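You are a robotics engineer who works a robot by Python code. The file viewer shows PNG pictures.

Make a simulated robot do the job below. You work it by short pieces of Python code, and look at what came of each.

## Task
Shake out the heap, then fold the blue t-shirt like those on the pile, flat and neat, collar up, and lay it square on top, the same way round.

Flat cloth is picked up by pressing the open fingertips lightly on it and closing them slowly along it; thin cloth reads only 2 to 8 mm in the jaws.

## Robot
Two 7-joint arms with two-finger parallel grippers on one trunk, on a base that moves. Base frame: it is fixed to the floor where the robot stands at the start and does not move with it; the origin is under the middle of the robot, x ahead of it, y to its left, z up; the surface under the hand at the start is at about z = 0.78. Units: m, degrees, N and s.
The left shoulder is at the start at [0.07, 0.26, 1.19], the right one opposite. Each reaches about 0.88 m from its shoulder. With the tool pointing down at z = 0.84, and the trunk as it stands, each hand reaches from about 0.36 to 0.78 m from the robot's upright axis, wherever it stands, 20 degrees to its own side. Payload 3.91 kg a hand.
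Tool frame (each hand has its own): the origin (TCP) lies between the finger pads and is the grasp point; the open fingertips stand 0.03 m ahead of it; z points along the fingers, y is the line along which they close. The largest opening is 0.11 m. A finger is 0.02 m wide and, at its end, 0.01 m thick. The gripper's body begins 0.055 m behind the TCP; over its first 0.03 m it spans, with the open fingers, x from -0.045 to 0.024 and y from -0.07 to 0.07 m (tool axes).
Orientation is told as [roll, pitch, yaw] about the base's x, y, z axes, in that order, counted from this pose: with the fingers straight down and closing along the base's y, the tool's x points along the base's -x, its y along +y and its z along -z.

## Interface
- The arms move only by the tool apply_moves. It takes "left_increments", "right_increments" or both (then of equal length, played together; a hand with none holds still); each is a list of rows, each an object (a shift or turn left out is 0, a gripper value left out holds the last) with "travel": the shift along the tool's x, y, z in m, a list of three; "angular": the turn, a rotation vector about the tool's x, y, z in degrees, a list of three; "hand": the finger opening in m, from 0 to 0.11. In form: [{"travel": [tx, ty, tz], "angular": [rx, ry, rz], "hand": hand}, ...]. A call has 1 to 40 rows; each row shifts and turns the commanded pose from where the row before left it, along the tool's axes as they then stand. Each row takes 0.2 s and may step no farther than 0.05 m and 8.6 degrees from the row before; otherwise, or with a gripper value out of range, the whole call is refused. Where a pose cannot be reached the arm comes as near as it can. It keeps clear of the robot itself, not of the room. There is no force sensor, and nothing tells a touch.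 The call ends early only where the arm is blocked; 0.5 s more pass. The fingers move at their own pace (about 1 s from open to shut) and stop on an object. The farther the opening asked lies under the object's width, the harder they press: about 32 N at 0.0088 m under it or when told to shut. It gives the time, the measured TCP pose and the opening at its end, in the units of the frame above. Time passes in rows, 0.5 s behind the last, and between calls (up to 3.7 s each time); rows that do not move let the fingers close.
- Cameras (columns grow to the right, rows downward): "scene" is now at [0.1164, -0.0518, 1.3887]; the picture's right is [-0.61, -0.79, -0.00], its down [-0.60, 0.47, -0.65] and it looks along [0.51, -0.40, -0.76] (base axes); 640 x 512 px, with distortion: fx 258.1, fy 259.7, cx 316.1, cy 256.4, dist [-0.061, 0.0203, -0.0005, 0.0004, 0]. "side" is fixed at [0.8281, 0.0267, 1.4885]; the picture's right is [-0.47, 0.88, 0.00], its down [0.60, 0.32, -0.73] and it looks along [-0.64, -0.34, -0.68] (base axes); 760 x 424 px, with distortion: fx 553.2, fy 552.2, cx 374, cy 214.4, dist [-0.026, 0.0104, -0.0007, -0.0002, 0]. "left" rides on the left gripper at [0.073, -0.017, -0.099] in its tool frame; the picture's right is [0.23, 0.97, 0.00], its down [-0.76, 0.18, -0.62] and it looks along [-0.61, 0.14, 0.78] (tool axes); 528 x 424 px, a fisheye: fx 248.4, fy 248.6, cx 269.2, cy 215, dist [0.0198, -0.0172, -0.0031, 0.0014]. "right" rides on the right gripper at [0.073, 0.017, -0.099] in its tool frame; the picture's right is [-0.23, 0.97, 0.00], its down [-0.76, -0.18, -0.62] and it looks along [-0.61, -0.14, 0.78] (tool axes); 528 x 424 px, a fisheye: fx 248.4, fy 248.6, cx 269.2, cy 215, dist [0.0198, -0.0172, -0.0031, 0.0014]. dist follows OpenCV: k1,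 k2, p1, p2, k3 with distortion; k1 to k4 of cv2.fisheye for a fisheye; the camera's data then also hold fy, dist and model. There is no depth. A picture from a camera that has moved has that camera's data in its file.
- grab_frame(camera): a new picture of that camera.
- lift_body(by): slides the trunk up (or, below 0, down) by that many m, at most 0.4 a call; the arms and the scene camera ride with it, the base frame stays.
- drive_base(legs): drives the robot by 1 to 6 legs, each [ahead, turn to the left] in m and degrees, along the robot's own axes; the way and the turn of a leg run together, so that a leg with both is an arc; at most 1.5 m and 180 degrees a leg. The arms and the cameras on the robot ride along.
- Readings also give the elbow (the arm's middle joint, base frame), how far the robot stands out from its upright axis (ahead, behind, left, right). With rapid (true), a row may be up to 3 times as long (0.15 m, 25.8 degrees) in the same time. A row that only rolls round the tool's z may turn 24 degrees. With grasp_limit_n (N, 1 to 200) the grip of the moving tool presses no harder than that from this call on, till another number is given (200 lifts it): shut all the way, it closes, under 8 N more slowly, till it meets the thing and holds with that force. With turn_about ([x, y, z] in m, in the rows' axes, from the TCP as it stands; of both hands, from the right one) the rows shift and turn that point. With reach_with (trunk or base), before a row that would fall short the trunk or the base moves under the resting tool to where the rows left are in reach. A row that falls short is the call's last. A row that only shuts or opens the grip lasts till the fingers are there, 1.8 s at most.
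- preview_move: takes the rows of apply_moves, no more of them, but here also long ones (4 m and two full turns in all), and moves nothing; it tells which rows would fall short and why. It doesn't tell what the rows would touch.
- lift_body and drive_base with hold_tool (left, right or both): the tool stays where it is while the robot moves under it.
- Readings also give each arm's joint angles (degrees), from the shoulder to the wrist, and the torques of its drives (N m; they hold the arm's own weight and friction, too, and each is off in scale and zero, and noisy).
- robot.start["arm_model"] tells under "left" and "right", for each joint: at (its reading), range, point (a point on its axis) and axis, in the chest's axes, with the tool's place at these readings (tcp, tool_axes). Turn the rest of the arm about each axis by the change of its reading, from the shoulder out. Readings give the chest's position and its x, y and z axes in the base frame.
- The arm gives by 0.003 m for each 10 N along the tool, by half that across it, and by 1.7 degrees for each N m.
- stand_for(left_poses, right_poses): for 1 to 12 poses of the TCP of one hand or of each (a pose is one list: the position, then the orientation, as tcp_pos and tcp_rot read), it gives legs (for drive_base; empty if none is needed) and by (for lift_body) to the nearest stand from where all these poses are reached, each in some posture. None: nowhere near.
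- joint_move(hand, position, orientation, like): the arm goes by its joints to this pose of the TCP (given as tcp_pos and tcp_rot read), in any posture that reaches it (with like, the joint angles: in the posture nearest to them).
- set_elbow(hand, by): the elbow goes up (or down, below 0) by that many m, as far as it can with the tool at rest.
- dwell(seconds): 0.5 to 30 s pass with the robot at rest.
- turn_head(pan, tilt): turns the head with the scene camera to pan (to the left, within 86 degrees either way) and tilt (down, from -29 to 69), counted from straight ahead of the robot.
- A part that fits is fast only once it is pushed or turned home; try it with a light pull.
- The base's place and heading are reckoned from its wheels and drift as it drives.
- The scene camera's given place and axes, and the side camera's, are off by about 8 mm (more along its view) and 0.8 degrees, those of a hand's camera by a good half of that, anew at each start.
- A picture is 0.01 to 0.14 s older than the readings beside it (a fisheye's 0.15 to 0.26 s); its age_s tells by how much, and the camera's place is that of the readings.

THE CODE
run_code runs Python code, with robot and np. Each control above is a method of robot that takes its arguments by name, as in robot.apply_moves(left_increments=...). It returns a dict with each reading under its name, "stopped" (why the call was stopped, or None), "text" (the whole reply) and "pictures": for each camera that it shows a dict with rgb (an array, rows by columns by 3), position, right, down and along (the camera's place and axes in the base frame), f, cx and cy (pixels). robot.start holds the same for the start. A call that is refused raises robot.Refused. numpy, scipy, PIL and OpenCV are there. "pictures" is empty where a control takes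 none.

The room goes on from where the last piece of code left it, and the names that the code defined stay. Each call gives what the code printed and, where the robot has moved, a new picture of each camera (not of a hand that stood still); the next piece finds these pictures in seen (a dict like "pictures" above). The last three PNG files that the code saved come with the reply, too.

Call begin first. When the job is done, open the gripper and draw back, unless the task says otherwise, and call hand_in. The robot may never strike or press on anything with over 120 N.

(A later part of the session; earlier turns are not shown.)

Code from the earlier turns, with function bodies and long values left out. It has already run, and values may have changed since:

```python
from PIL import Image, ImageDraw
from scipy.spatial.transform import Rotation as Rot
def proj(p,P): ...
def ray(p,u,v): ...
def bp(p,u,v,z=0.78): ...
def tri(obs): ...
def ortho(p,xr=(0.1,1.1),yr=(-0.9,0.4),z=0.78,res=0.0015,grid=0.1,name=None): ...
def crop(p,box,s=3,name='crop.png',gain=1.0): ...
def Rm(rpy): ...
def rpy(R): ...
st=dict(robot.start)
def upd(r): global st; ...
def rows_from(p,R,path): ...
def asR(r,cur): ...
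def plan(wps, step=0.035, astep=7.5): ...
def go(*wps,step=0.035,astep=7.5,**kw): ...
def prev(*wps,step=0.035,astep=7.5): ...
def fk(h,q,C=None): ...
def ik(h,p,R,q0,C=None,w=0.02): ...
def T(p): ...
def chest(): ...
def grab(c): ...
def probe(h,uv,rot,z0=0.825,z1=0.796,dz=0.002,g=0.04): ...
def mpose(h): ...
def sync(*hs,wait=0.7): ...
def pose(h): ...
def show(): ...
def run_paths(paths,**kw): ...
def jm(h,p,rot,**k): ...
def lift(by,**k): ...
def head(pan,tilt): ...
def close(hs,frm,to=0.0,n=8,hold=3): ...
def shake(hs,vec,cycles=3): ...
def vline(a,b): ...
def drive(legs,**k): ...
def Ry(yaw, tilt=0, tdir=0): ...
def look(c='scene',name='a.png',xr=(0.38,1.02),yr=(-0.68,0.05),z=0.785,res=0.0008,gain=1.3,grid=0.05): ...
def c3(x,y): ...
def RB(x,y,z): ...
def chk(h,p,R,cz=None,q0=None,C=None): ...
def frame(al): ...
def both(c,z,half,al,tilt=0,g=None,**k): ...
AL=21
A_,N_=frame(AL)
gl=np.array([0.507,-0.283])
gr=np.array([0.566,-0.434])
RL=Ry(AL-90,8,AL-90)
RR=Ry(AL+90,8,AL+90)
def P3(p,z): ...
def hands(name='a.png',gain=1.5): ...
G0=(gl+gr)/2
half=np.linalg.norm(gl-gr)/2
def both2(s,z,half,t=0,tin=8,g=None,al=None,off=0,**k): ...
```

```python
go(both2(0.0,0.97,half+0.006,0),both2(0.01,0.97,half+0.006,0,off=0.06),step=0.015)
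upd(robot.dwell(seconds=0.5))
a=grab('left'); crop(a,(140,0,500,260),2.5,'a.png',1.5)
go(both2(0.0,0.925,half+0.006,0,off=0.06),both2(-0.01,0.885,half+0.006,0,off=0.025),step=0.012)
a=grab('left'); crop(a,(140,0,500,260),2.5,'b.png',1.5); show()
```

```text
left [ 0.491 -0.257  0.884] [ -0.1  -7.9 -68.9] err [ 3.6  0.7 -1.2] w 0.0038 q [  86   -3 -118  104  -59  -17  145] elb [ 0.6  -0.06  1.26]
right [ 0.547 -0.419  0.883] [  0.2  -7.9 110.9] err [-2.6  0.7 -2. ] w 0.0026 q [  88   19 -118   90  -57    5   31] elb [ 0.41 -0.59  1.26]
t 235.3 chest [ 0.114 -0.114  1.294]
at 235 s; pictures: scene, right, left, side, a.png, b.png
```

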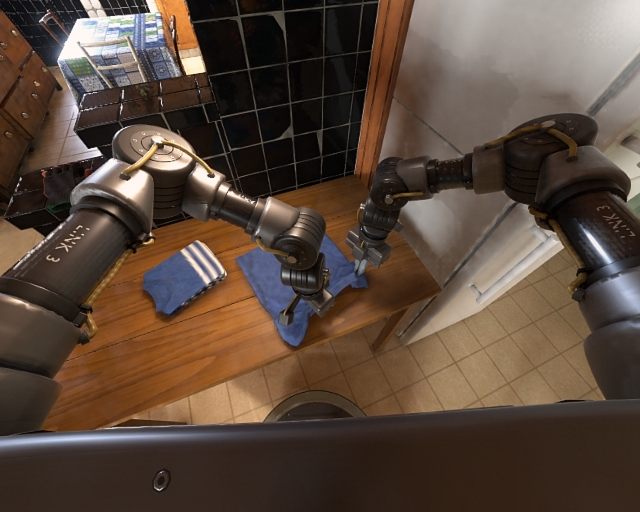

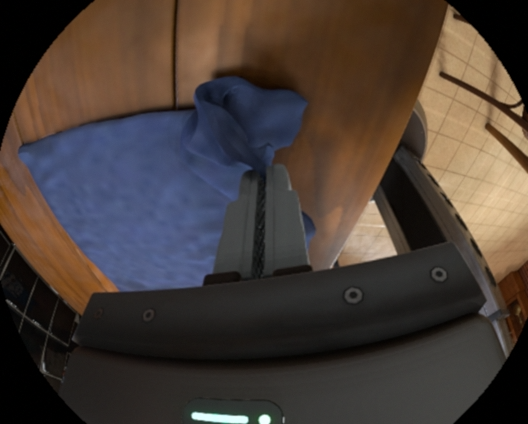

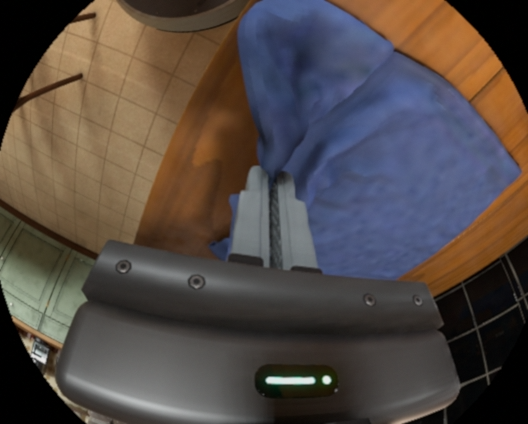

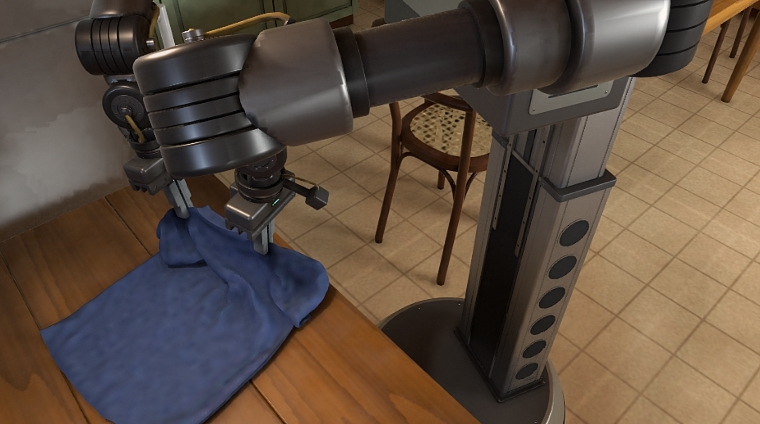

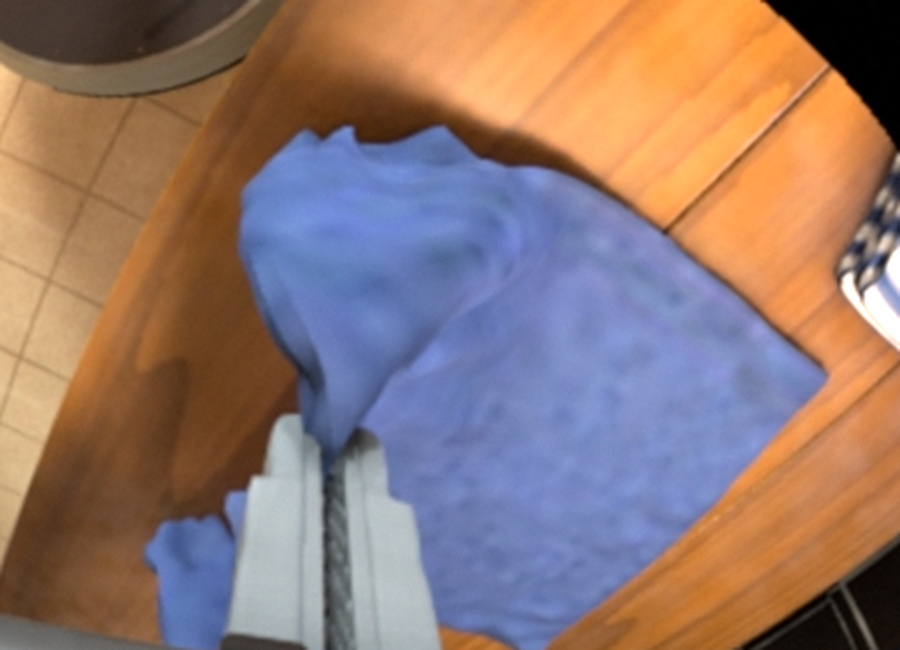

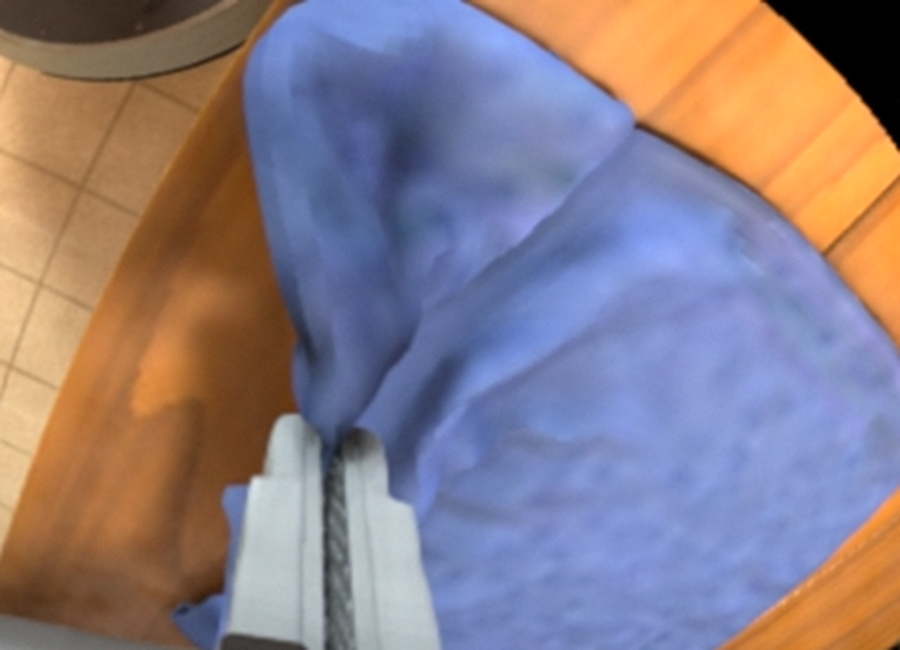

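```python
go(both2(-0.025,0.86,half+0.006,0,off=-0.005),both2(-0.05,0.822,half+0.006,0,off=-0.01),step=0.012)
go(dict(left=(None,None,0.035),right=(None,None,0.035),n=5))
go(both2(-0.055,0.88,half+0.01,0,off=-0.01),step=0.02)
go(dict(left=([0.50,-0.22,0.95],[0,0,AL-90],0.11),right=([0.575,-0.47,0.95],[0,0,AL+90],0.11)))
upd(robot.dwell(seconds=0.7)); show()
PL=look('left','a.png',xr=(0.40,0.70),yr=(-0.42,-0.07),res=0.0004,gain=1.4,grid=0.02)
PR=look('right','b.png',xr=(0.43,0.73),yr=(-0.6,-0.25),res=0.0004,gain=1.7,grid=0.02)
crop(grab('side'),(0,160,360,424),2.8,'c.png',1.6)
```

```text
off left [ 0.005  0.002 -0.001] 0.2
left [ 0.505 -0.218  0.949] [  0.2  -0.1 -68.8] err [ 5.1  1.5 -0.7] w 0.11 q [  92    2 -110  110  -71   -5  147] elb [ 0.62 -0.03  1.29]
right [ 0.574 -0.469  0.953] [  0.3  -0.4 111. ] err [-0.8  0.5  2.7] w 0.11 q [  97   20 -119   90  -64    7   30] elb [ 0.41 -0.6   1.32]
t 243.1 chest [ 0.114 -0.114  1.291]
at 243 s; pictures: scene, right, left, side, a.png, b.png, c.png
```

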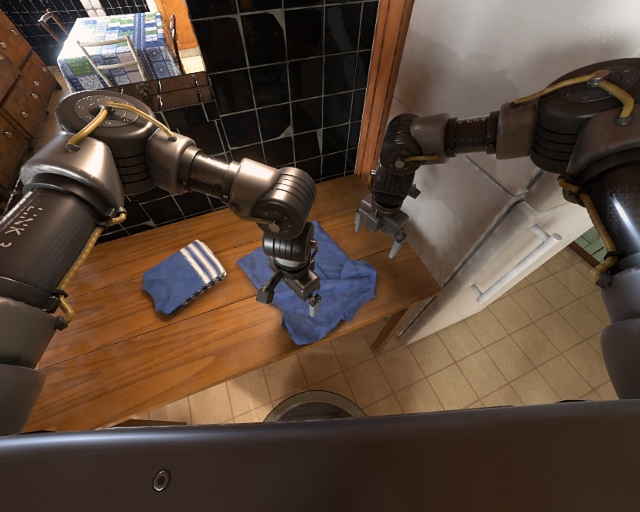

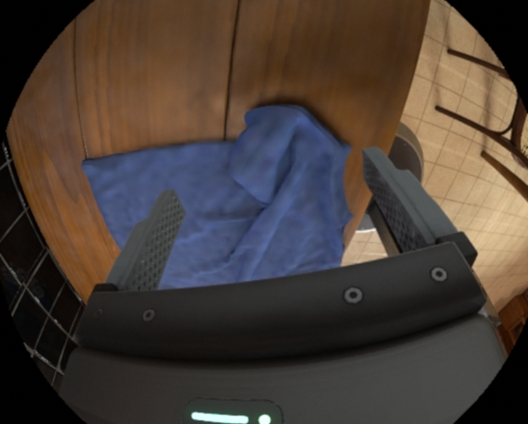

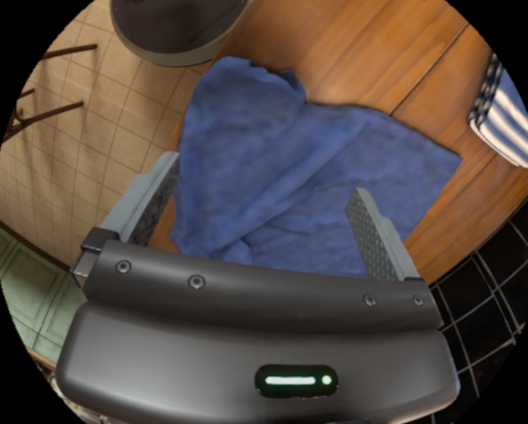

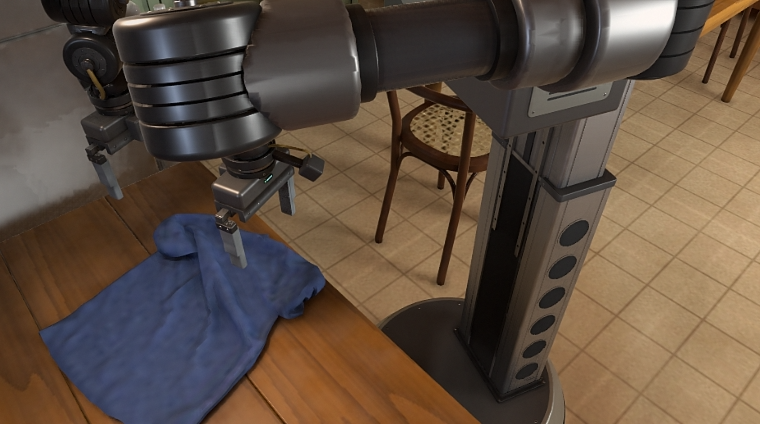

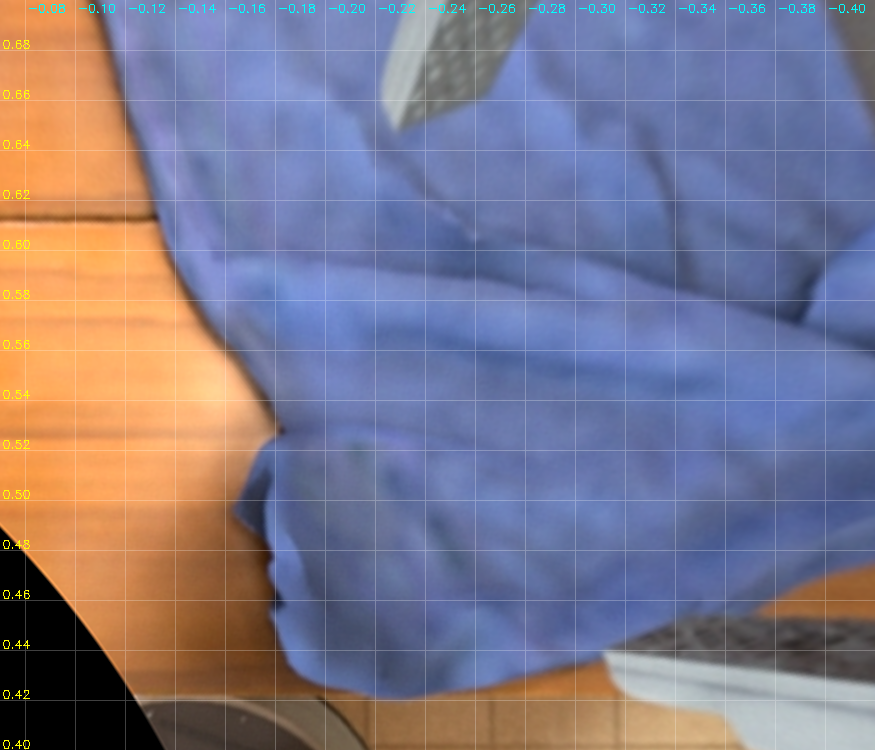

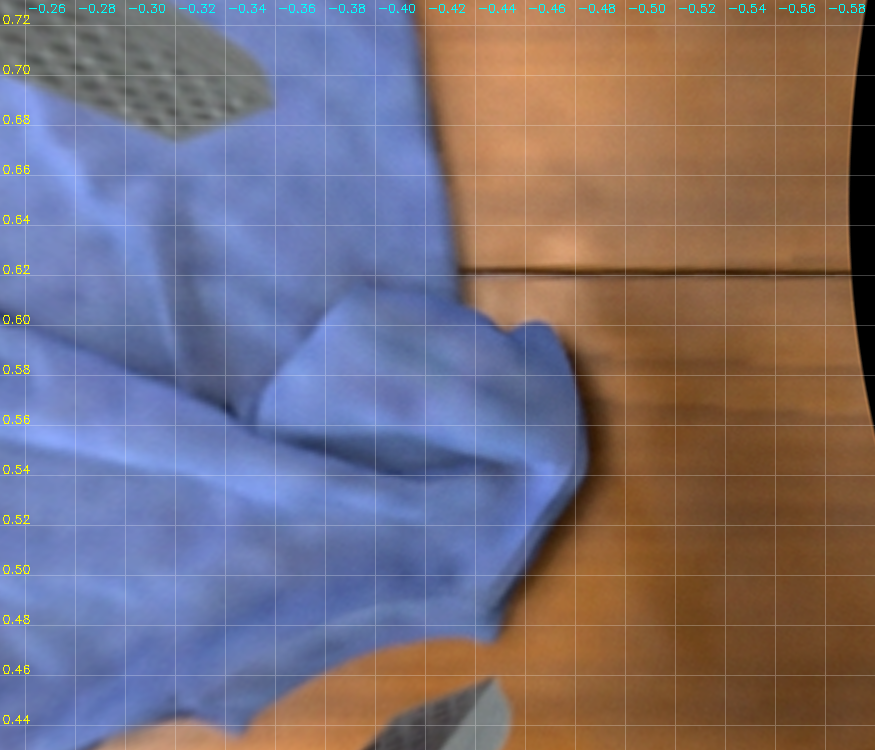

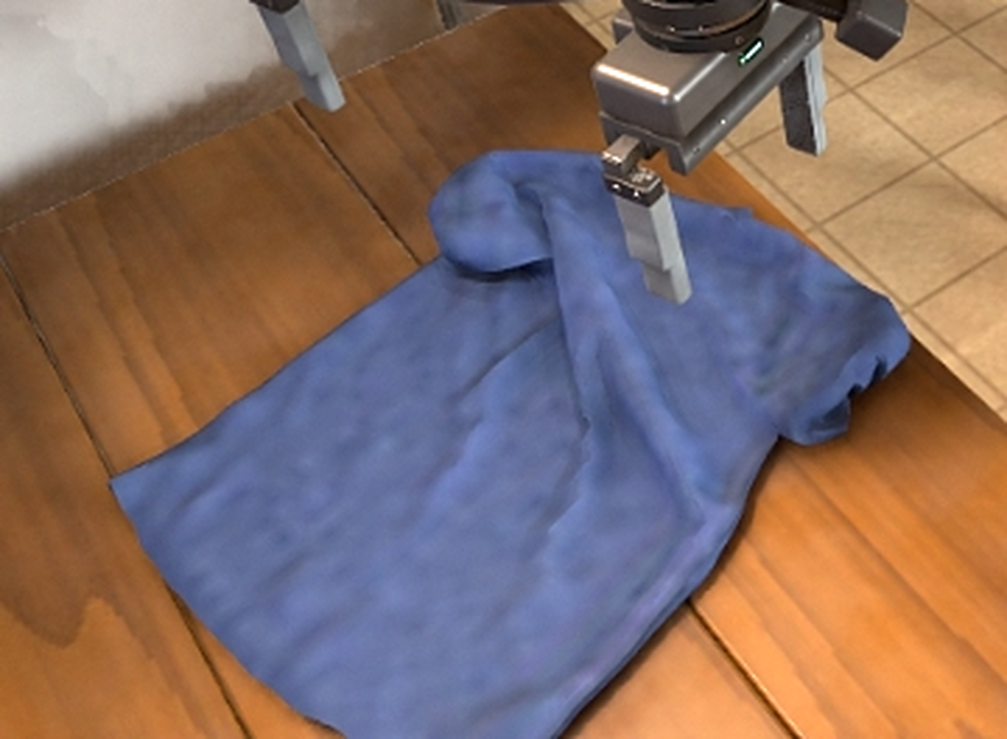

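```python
go(dict(left=([0.55,-0.10,0.98],None)))
go(dict(right=([0.55,-0.50,0.875],Ry(80,20,80))))
upd(robot.dwell(seconds=0.7)); show()
PF=grab('right'); crop(PF,(120,40,420,290),3.2,'a.png',1.9)
look('scene','b.png',xr=(0.38,0.92),yr=(-0.6,0.0),res=0.0007,gain=1.3);
```

```text
off left [0.005 0.002 0.002] 0.3
left [ 0.555 -0.098  0.982] [  0.1  -0.1 -68.8] err [5.4 1.9 1.5] w 0.11 q [  97   23 -111  124  -71   -5  140] elb [0.64 0.11 1.32]
right [ 0.547 -0.5    0.876] [  0.3 -19.9  79.8] err [-2.5  0.1  1. ] w 0.11 q [  82   35 -111   85  -51   10   42] elb [ 0.34 -0.67  1.23]
t 247.2 chest [ 0.115 -0.113  1.293]
at 247 s; pictures: scene, right, left, side, a.png, b.png
```

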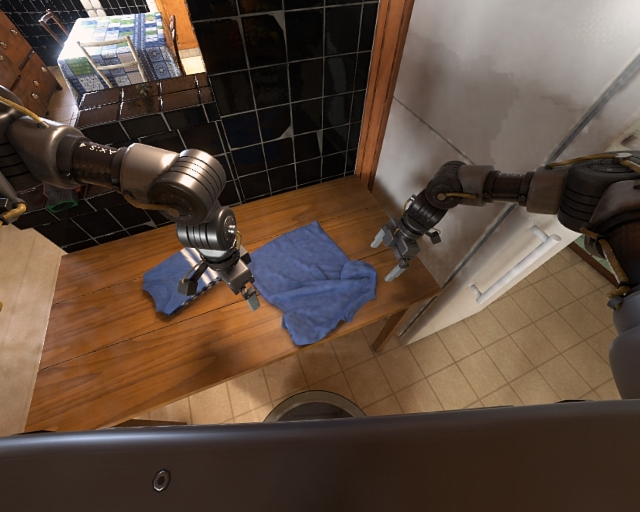

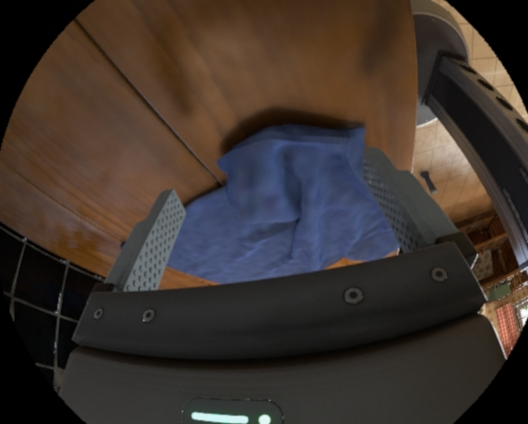

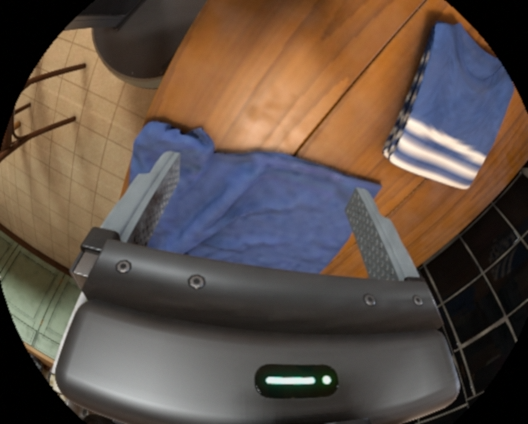

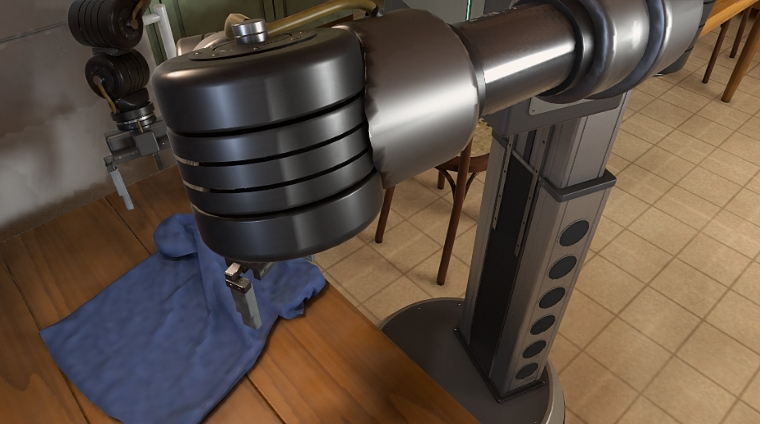

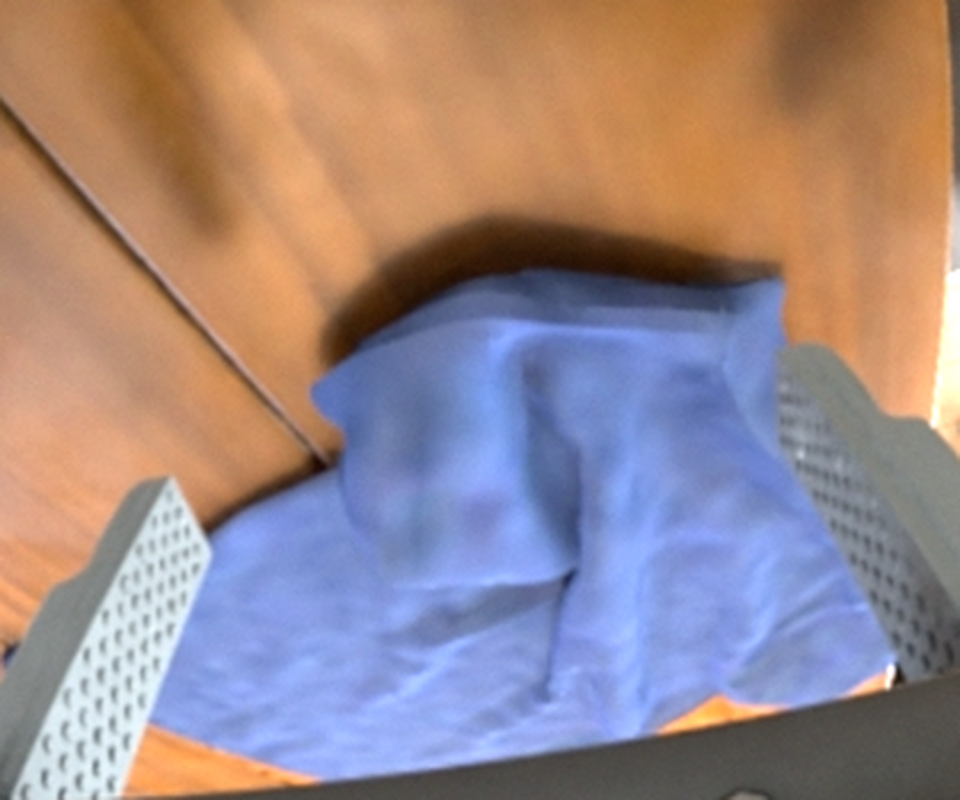

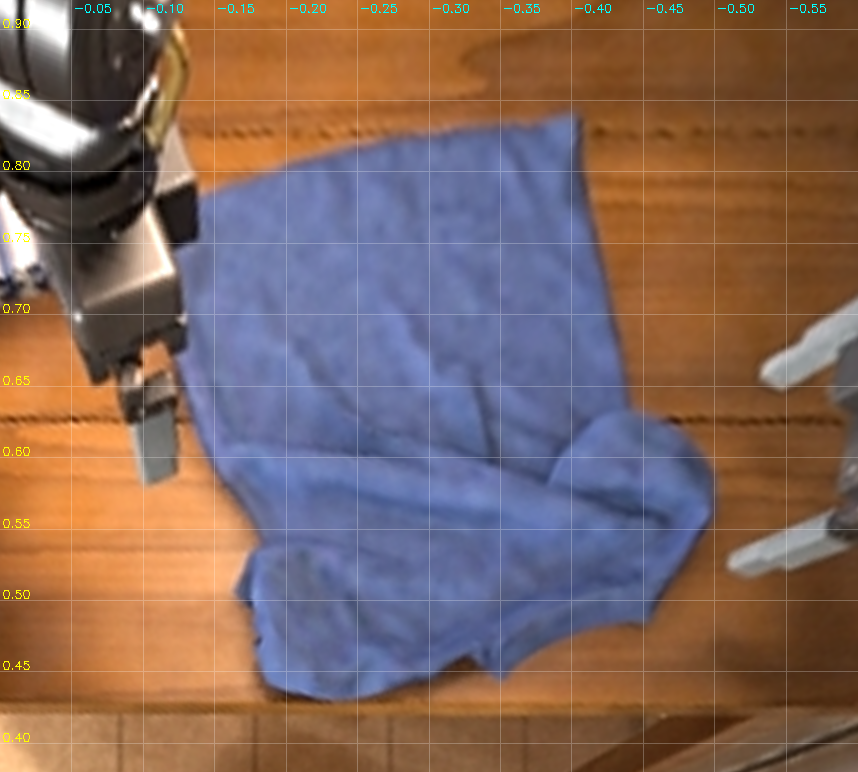

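```python
print('peak',tri([(PR,350,146),(PF,120+780/3.2,40+280/3.2)]))
print('corner',tri([(PR,245,115),(PF,120+313/3.2,40+390/3.2)]))
print('ridge end',tri([(PR,298,117),(PF,120+510/3.2,40+335/3.2)]))
print('crotch',tri([(PR,268,204),(PF,120+578/3.2,40+565/3.2)]))
crop(PR,(200,80,380,230),5,'a.png',1.9)
```

```text
peak (array([ 0.474, -0.448,  0.786]), [array([1. , 0.7]), array([-1.5, -0.4])])
corner (array([ 0.601, -0.468,  0.791]), [array([-0.3, -0.3]), array([0.6, 0.2])])
ridge end (array([ 0.545, -0.476,  0.805]), [array([1.6, 1.4]), array([-2.8, -0.7])])
crotch (array([ 0.56 , -0.361,  0.802]), [array([0.8, 0.6]), array([-1.1, -0.3])])
at 247 s; pictures: a.png
```

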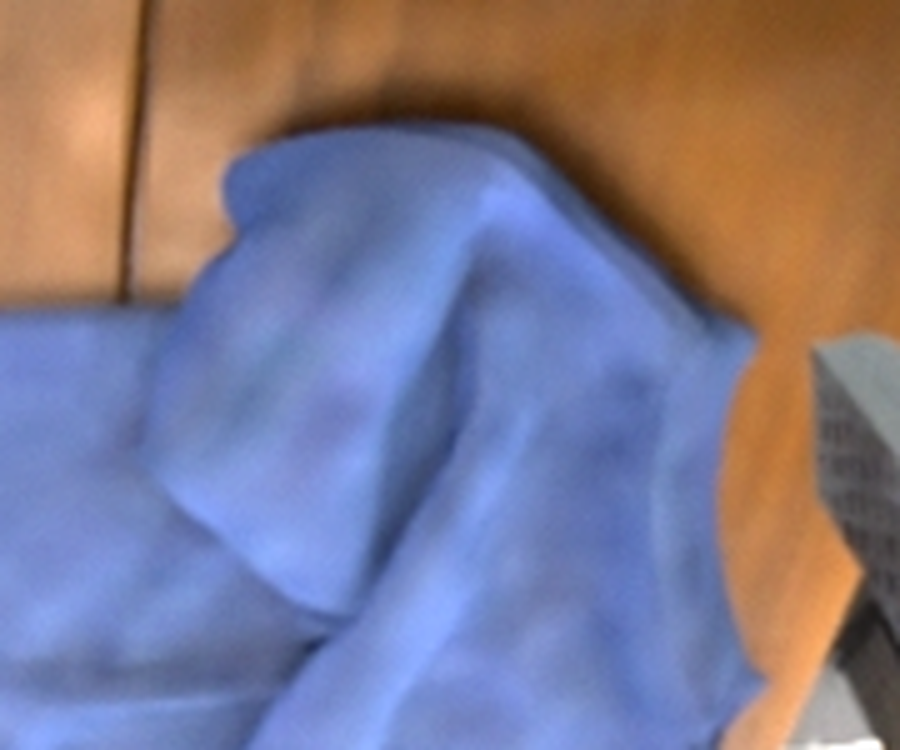

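```python
go(dict(right=([0.57,-0.47,0.95],[0,0,100])),dict(right=([0.72,-0.40,0.95],[0,0,100]),left=([0.66,-0.10,0.95],[0,0,-75])))
drive([[0.09,0]]); lift(-0.04)
go(dict(right=([0.815,-0.40,0.90],[0,0,100]),left=([0.75,-0.115,0.90],[0,0,-70])))
upd(robot.dwell(seconds=0.7)); show()
PL=look('left','a.png',xr=(0.66,0.86),yr=(-0.25,-0.02),res=0.0003,gain=1.4,grid=0.02)
PR=look('right','b.png',xr=(0.72,0.92),yr=(-0.5,-0.27),res=0.0003,gain=1.7,grid=0.02)
```

```text
left [ 0.749 -0.115  0.899] [ -0.1   0.2 -69.9] err [-0.6  0.2 -0.9] w 0.11 q [  95   26 -115  100  -66    0  113] elb [0.73 0.1  1.26]
right [ 0.812 -0.4    0.901] [-0.3  0.2 99.9] err [-2.7  0.4  1. ] w 0.11 q [  88  -18 -140   24  -62   42   25] elb [ 0.56 -0.4   1.21]
t 255.9 chest [ 0.199 -0.143  1.244]
at 256 s; pictures: scene, right, left, side, a.png, b.png
```

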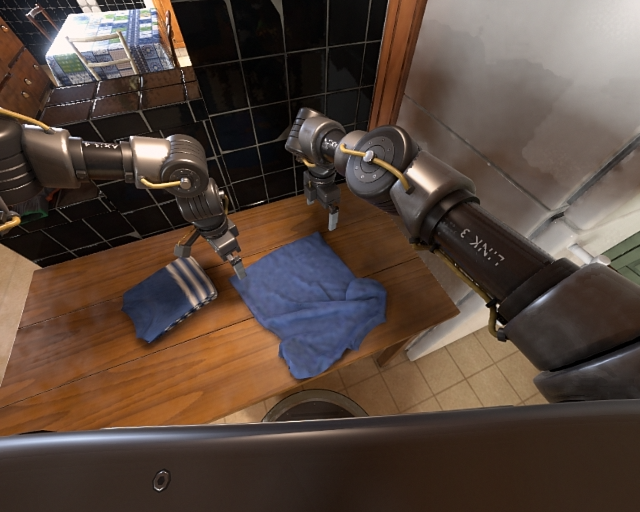

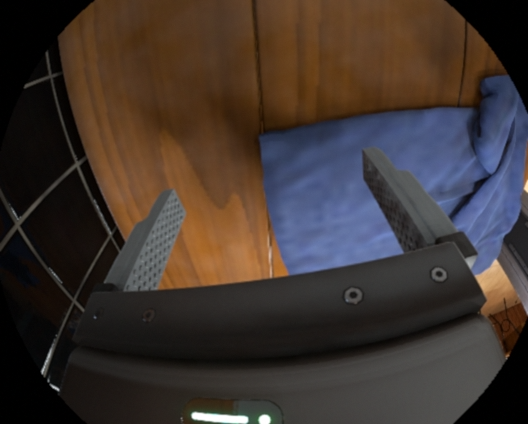

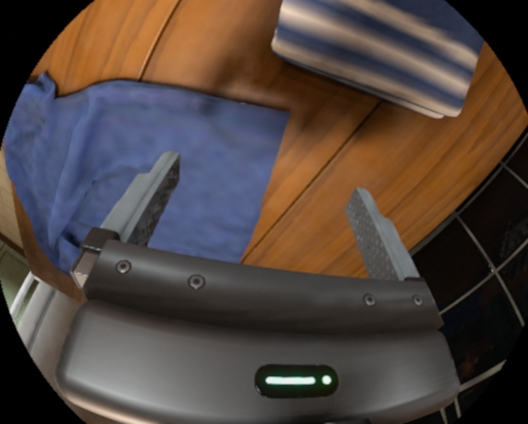

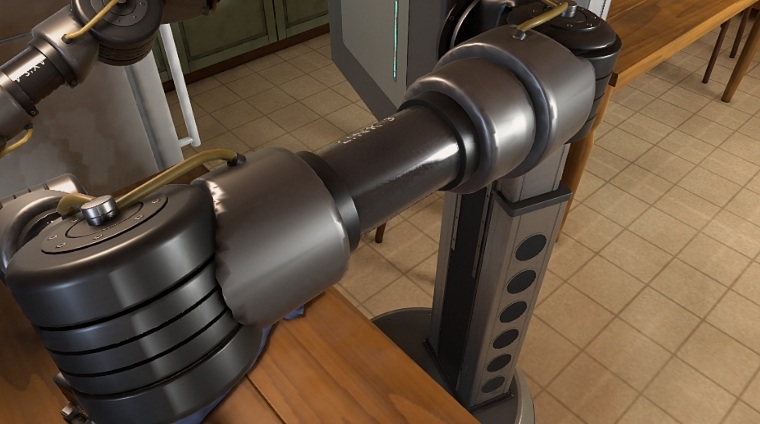

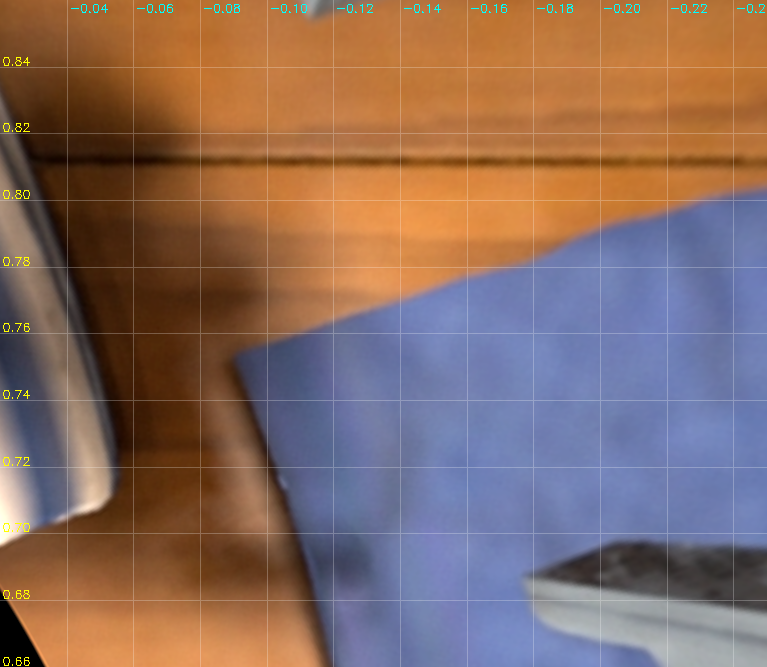

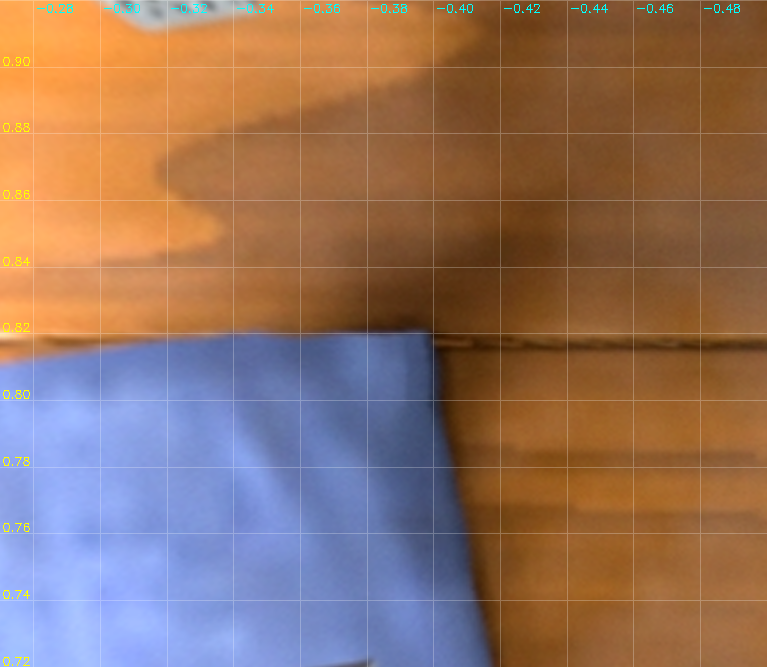

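```python
drive([[0.06,0]],hold_tool='both')
def pinch(tg,w=0.045,z=0.811,zup=0.85,pic='a.png',n=7):
    # tg: {hand:(uv,R)}
    go({h:(P3(p,zup),R,w) for h,(p,R) in tg.items()},{**{h:(None,) for h in tg},'n':3})
    go({**{h:(P3(p,z),) for h,(p,R) in tg.items()},'step':0.01},{**{h:(None,) for h in tg},'n':1}); show()
    if pic: hands(pic)
    close(list(tg),w,n=n,hold=2)
    print('widths',[st[h+'_grip_width'] for h in tg])
gl=np.array([0.746,-0.112]); gr=np.array([0.808,-0.383])
pinch({'left':(gl,[0,0,-72]),'right':(gr,[0,0,95])})
go(dict(left=(P3(gl+[-0.015,0],0.87),),right=(P3(gr+[-0.015,0],0.87),),step=0.015)); show()
```

```text
left [ 0.746 -0.112  0.812] [ -0.2   0.2 -72. ] err [-0.4 -0.2  1.1] w 0.0448 q [  84   28 -117  106  -63  -13  114] elb [0.78 0.09 1.19]
right [ 0.806 -0.384  0.813] [ 0.2  0.  95.2] err [-2.2 -1.2  1.7] w 0.0452 q [  81   -8 -117   46  -65   10   35] elb [ 0.61 -0.47  1.17]
t 262.0 chest [ 0.254 -0.162  1.242]
widths [0.0035, 0.0029]
left [ 0.732 -0.113  0.869] [  0.1   0.2 -72.1] err [ 1.3 -1.  -0.8] w 0.0035 q [  89   28 -114  115  -68  -11  122] elb [0.78 0.09 1.23]
right [ 0.792 -0.382  0.87 ] [-0.1  0.  95. ] err [-0.7  0.8  0.3] w 0.0029 q [  86   -3 -111   61  -70    6   42] elb [ 0.61 -0.51  1.21]
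t 267.2 chest [ 0.254 -0.161  1.247]
at 267 s; pictures: scene, right, left, side, a.png
```

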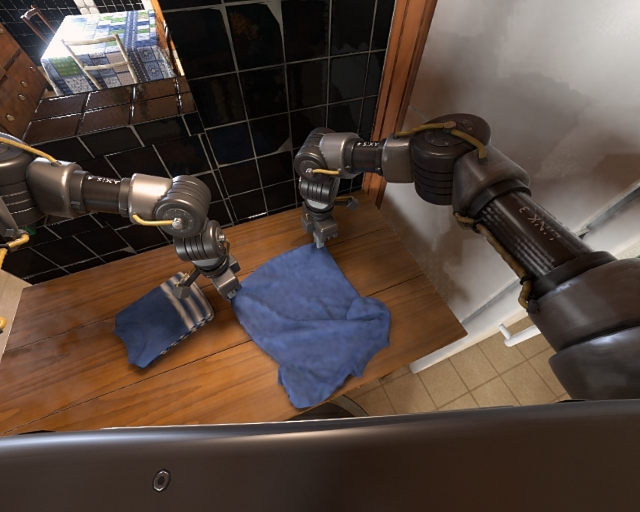

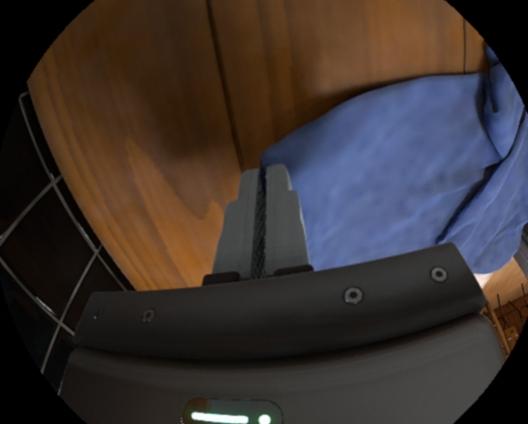

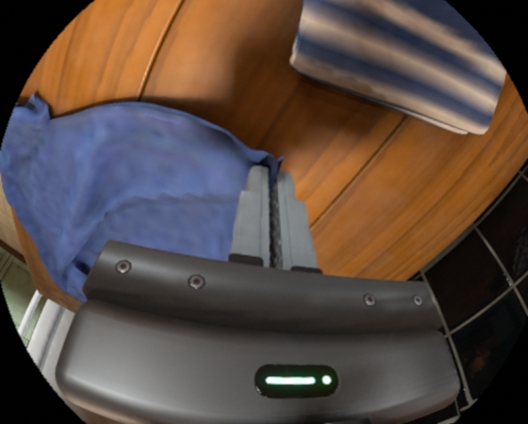

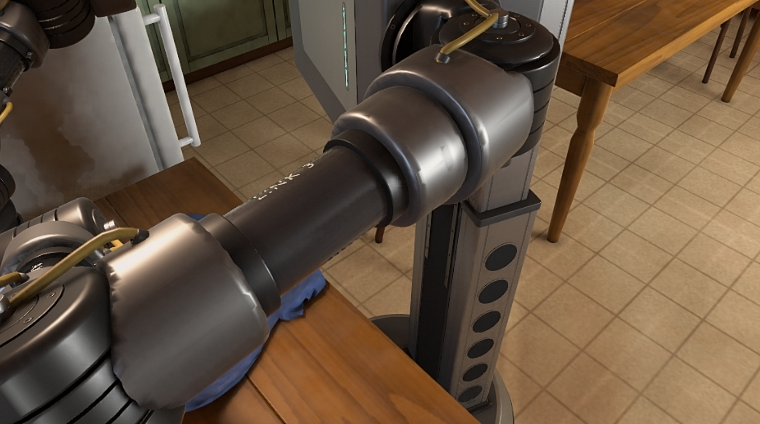

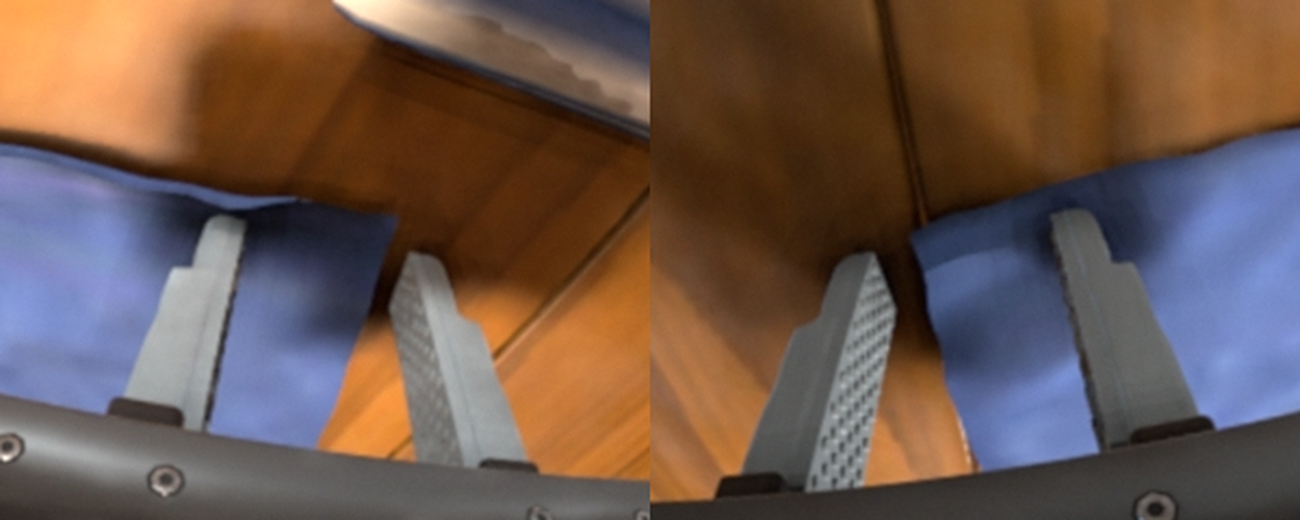

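```python
half=np.linalg.norm(gl-gr)/2; print(half)
go(both([0.76,-0.25],0.97,half,10),both([0.75,-0.255],1.10,half,5),step=0.025)
drive([[-0.15,0]])
lift(0.15)
go(both([0.60,-0.24],1.30,half,0),step=0.02)
head(0,48); upd(robot.dwell(seconds=1)); show()
crop(grab('scene'),(200,180,440,400),4,'a.png',1.3)
```

```text
0.13900089927766657
left [ 0.6   -0.103  1.299] [ -0.1  -0.2 -89.7] err [ 0.3 -2.2 -0.7] w 0.0035 q [ 129   24 -112  116  -70   30  110] elb [0.57 0.14 1.61]
right [ 0.599 -0.377  1.3  ] [-0.1 -0.1 90.3] err [-1.1  2.   0. ] w 0.0029 q [ 125    8 -117   89  -70   36   60] elb [ 0.39 -0.51  1.6 ]
t 281.1 chest [ 0.115 -0.113  1.394]
at 281 s; pictures: scene, right, left, side, a.png
```

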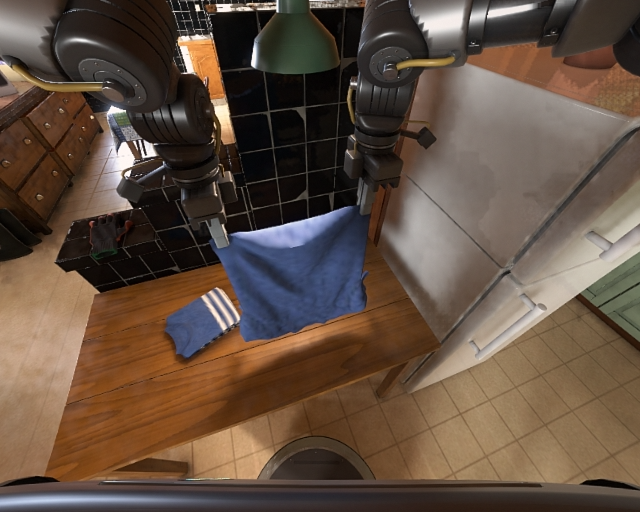

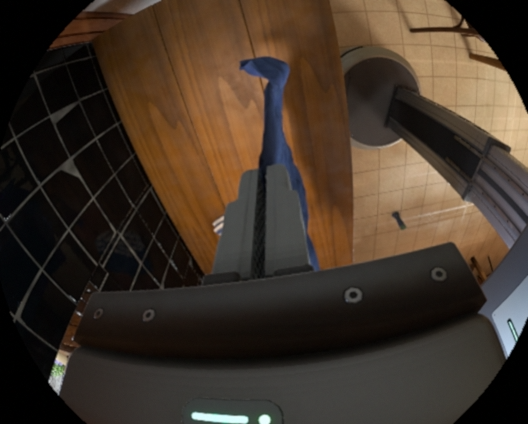

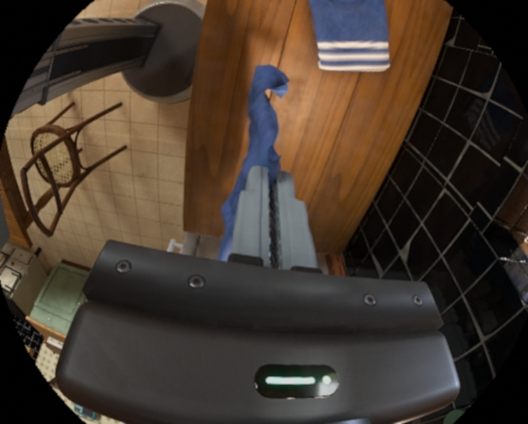

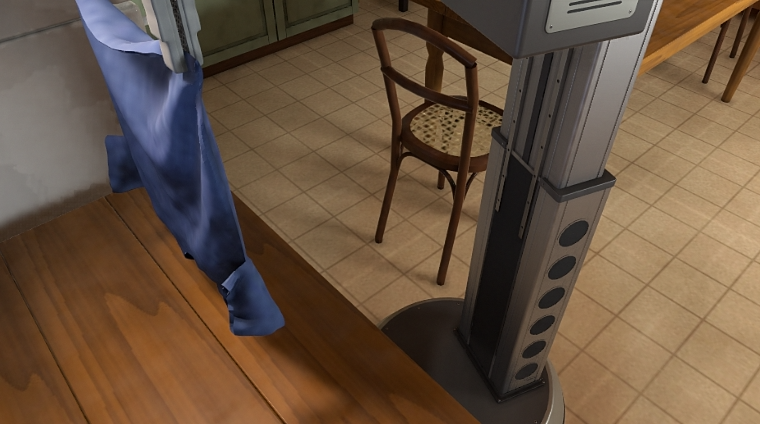

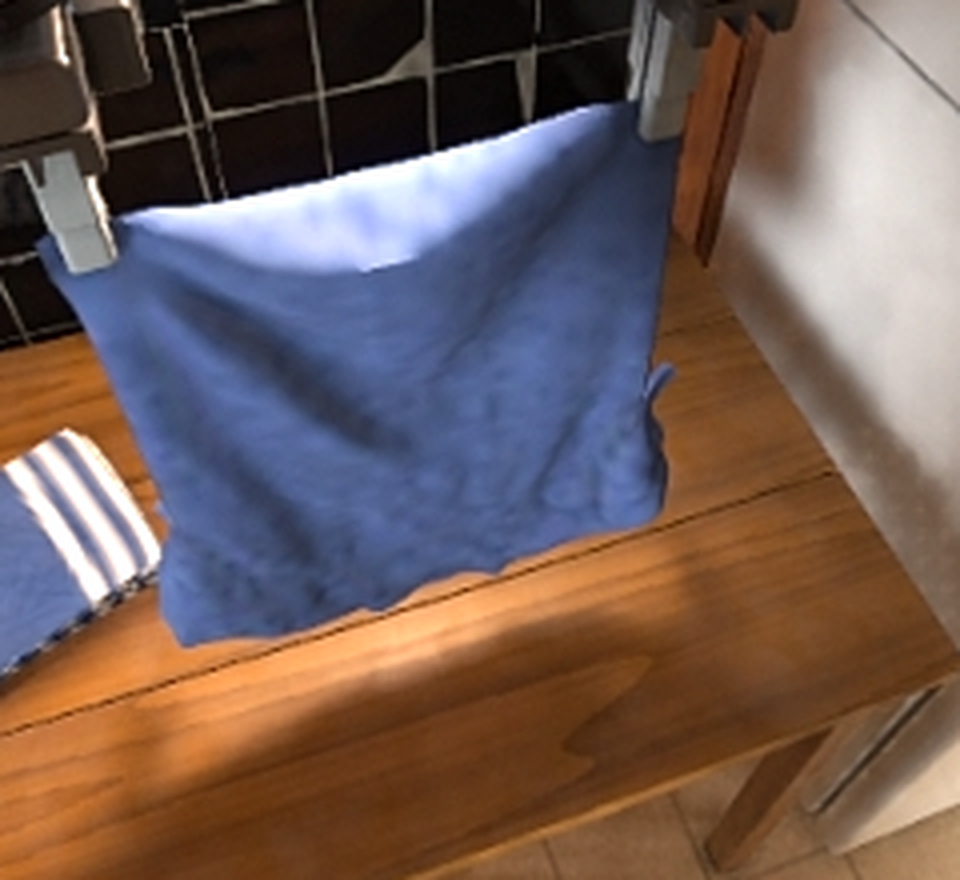

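```python
go(both([0.60,-0.24],1.34,half+0.002,0),step=0.02)
shake(['left','right'],[0,0,-0.10],3)
sync()
shake(['left','right'],[-0.09,0,0],3)
upd(robot.dwell(seconds=3)); sync(); show()
def hands2(name='a.png',gain=1.5):
    a=grab('left');b=grab('right')
    Image.fromarray(np.hstack([np.clip(a['rgb'][20:200,190:350]*gain,0,255),np.clip(b['rgb'][20:200,190:350]*gain,0,255)]).astype(np.uint8)).resize((1280,720),Image.LANCZOS).save(name)
    return a,b
hands2();
```

```text
off left [-0.023  0.004  0.01 ] 1.3
  off right [-0.02   0.005  0.011] 0.9
  off left [-0.017 -0.005 -0.   ] 1.0
  off right [-0.009 -0.002  0.007] 1.0
left [ 0.596 -0.104  1.336] [  0.1  -0.1 -89.9] err [0. 0. 0.] w 0.0035 q [ 134   24 -111  115  -71   35  109] elb [0.56 0.14 1.63]
right [ 0.607 -0.384  1.342] [-0.1  0.  89.9] err [0. 0. 0.] w 0.0032 q [ 131    5 -122   84  -68   43   57] elb [ 0.37 -0.49  1.63]
t 294.4 chest [ 0.115 -0.115  1.393]
at 296 s; pictures: scene, right, left, side, a.png
```

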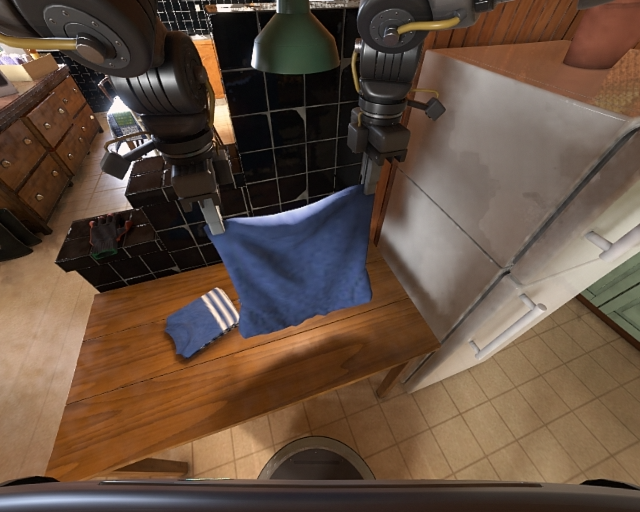

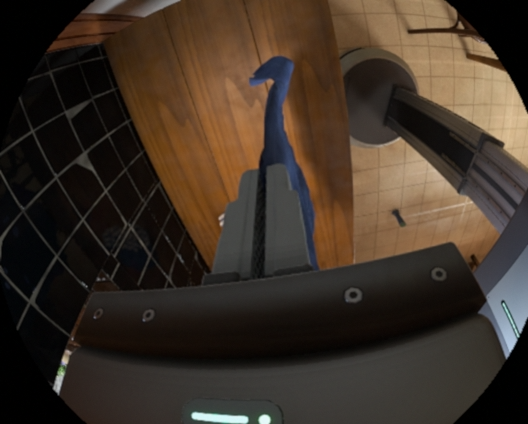

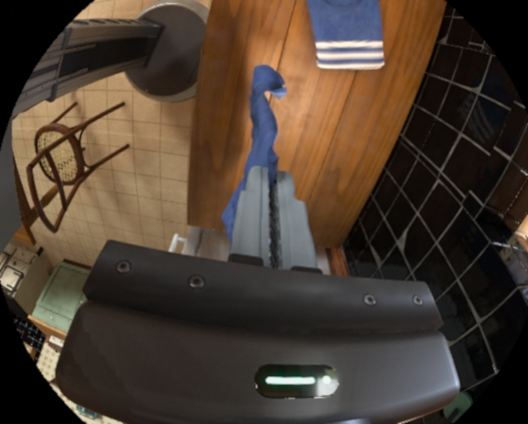

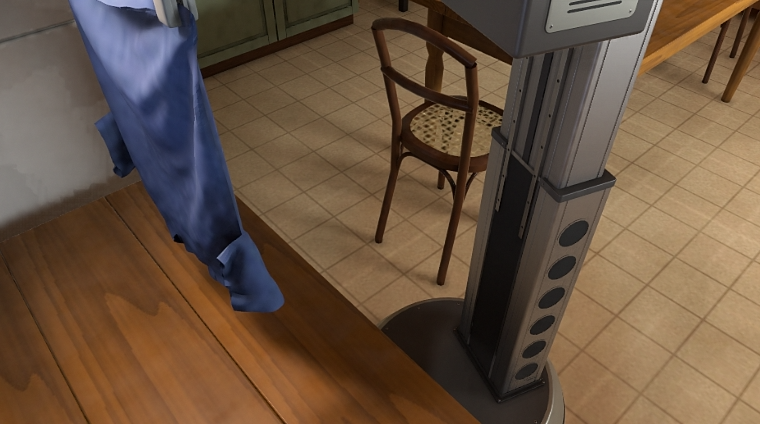

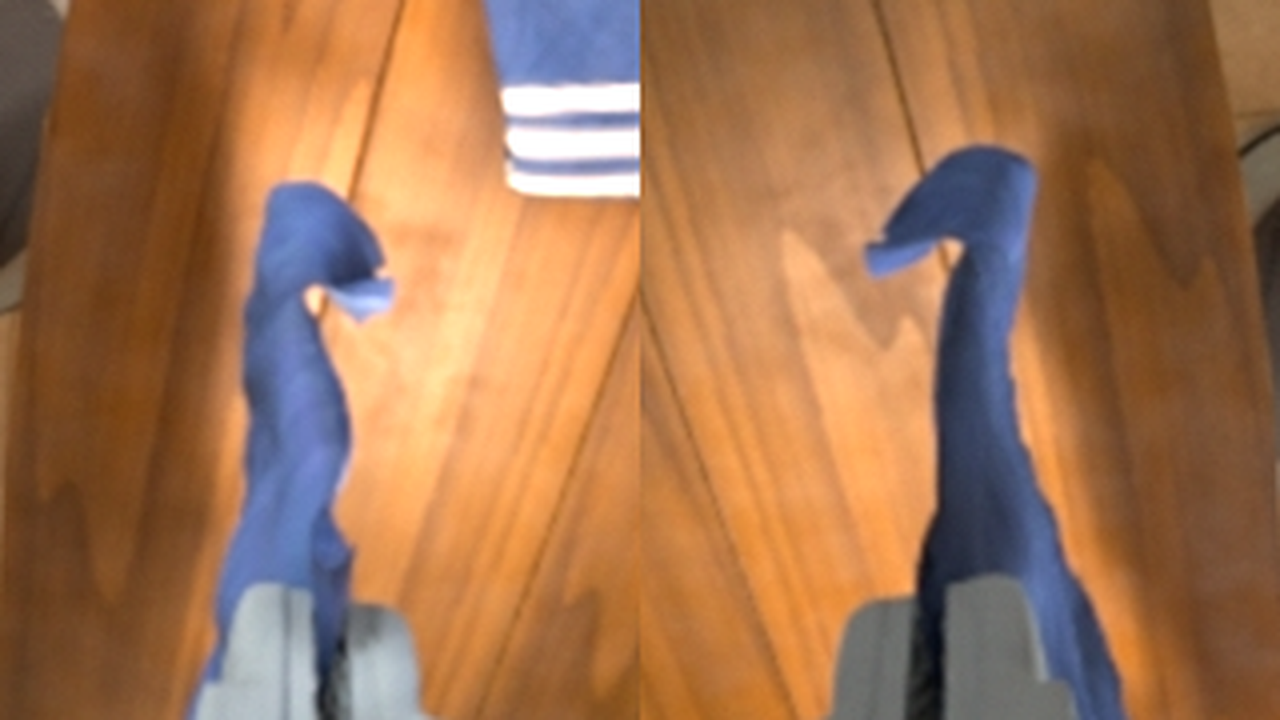

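```python
al=-5; a_,n_=frame(al); Cc=np.array([0.855,-0.32,0]); h2=0.141
go(both([0.62,-0.27],1.25,h2,al,10),step=0.02)
lift(-0.08,hold_tool='both')
W=[both(Cc-a_*0.06,1.23,h2,al,25),both(Cc,1.215,h2,al,32),both(Cc,1.185,h2,al,32),both(Cc-a_*0.06,1.14,h2,al,28),both(Cc-a_*0.2,1.01,h2,al,15),both(Cc-a_*0.375,0.835,h2,al,5)]
prev(*W); show()
```

```text
off right [-0.01   0.003 -0.001] 0.3
every row is in reach
left [ 0.632 -0.125  1.254] [  9.9   0.  -94.9] err [0. 0. 0.] w 0.0035 q [ 134   20 -114  112  -69   26  103] elb [0.56 0.12 1.56]
right [ 0.6   -0.407  1.246] [-9.7 -0.2 85.3] err [0. 0. 0.] w 0.0032 q [ 131   14 -119   97  -63   28   68] elb [ 0.35 -0.54  1.55]
t 303.4 chest [ 0.115 -0.113  1.315]
at 303 s; pictures: scene, right, left, side
```

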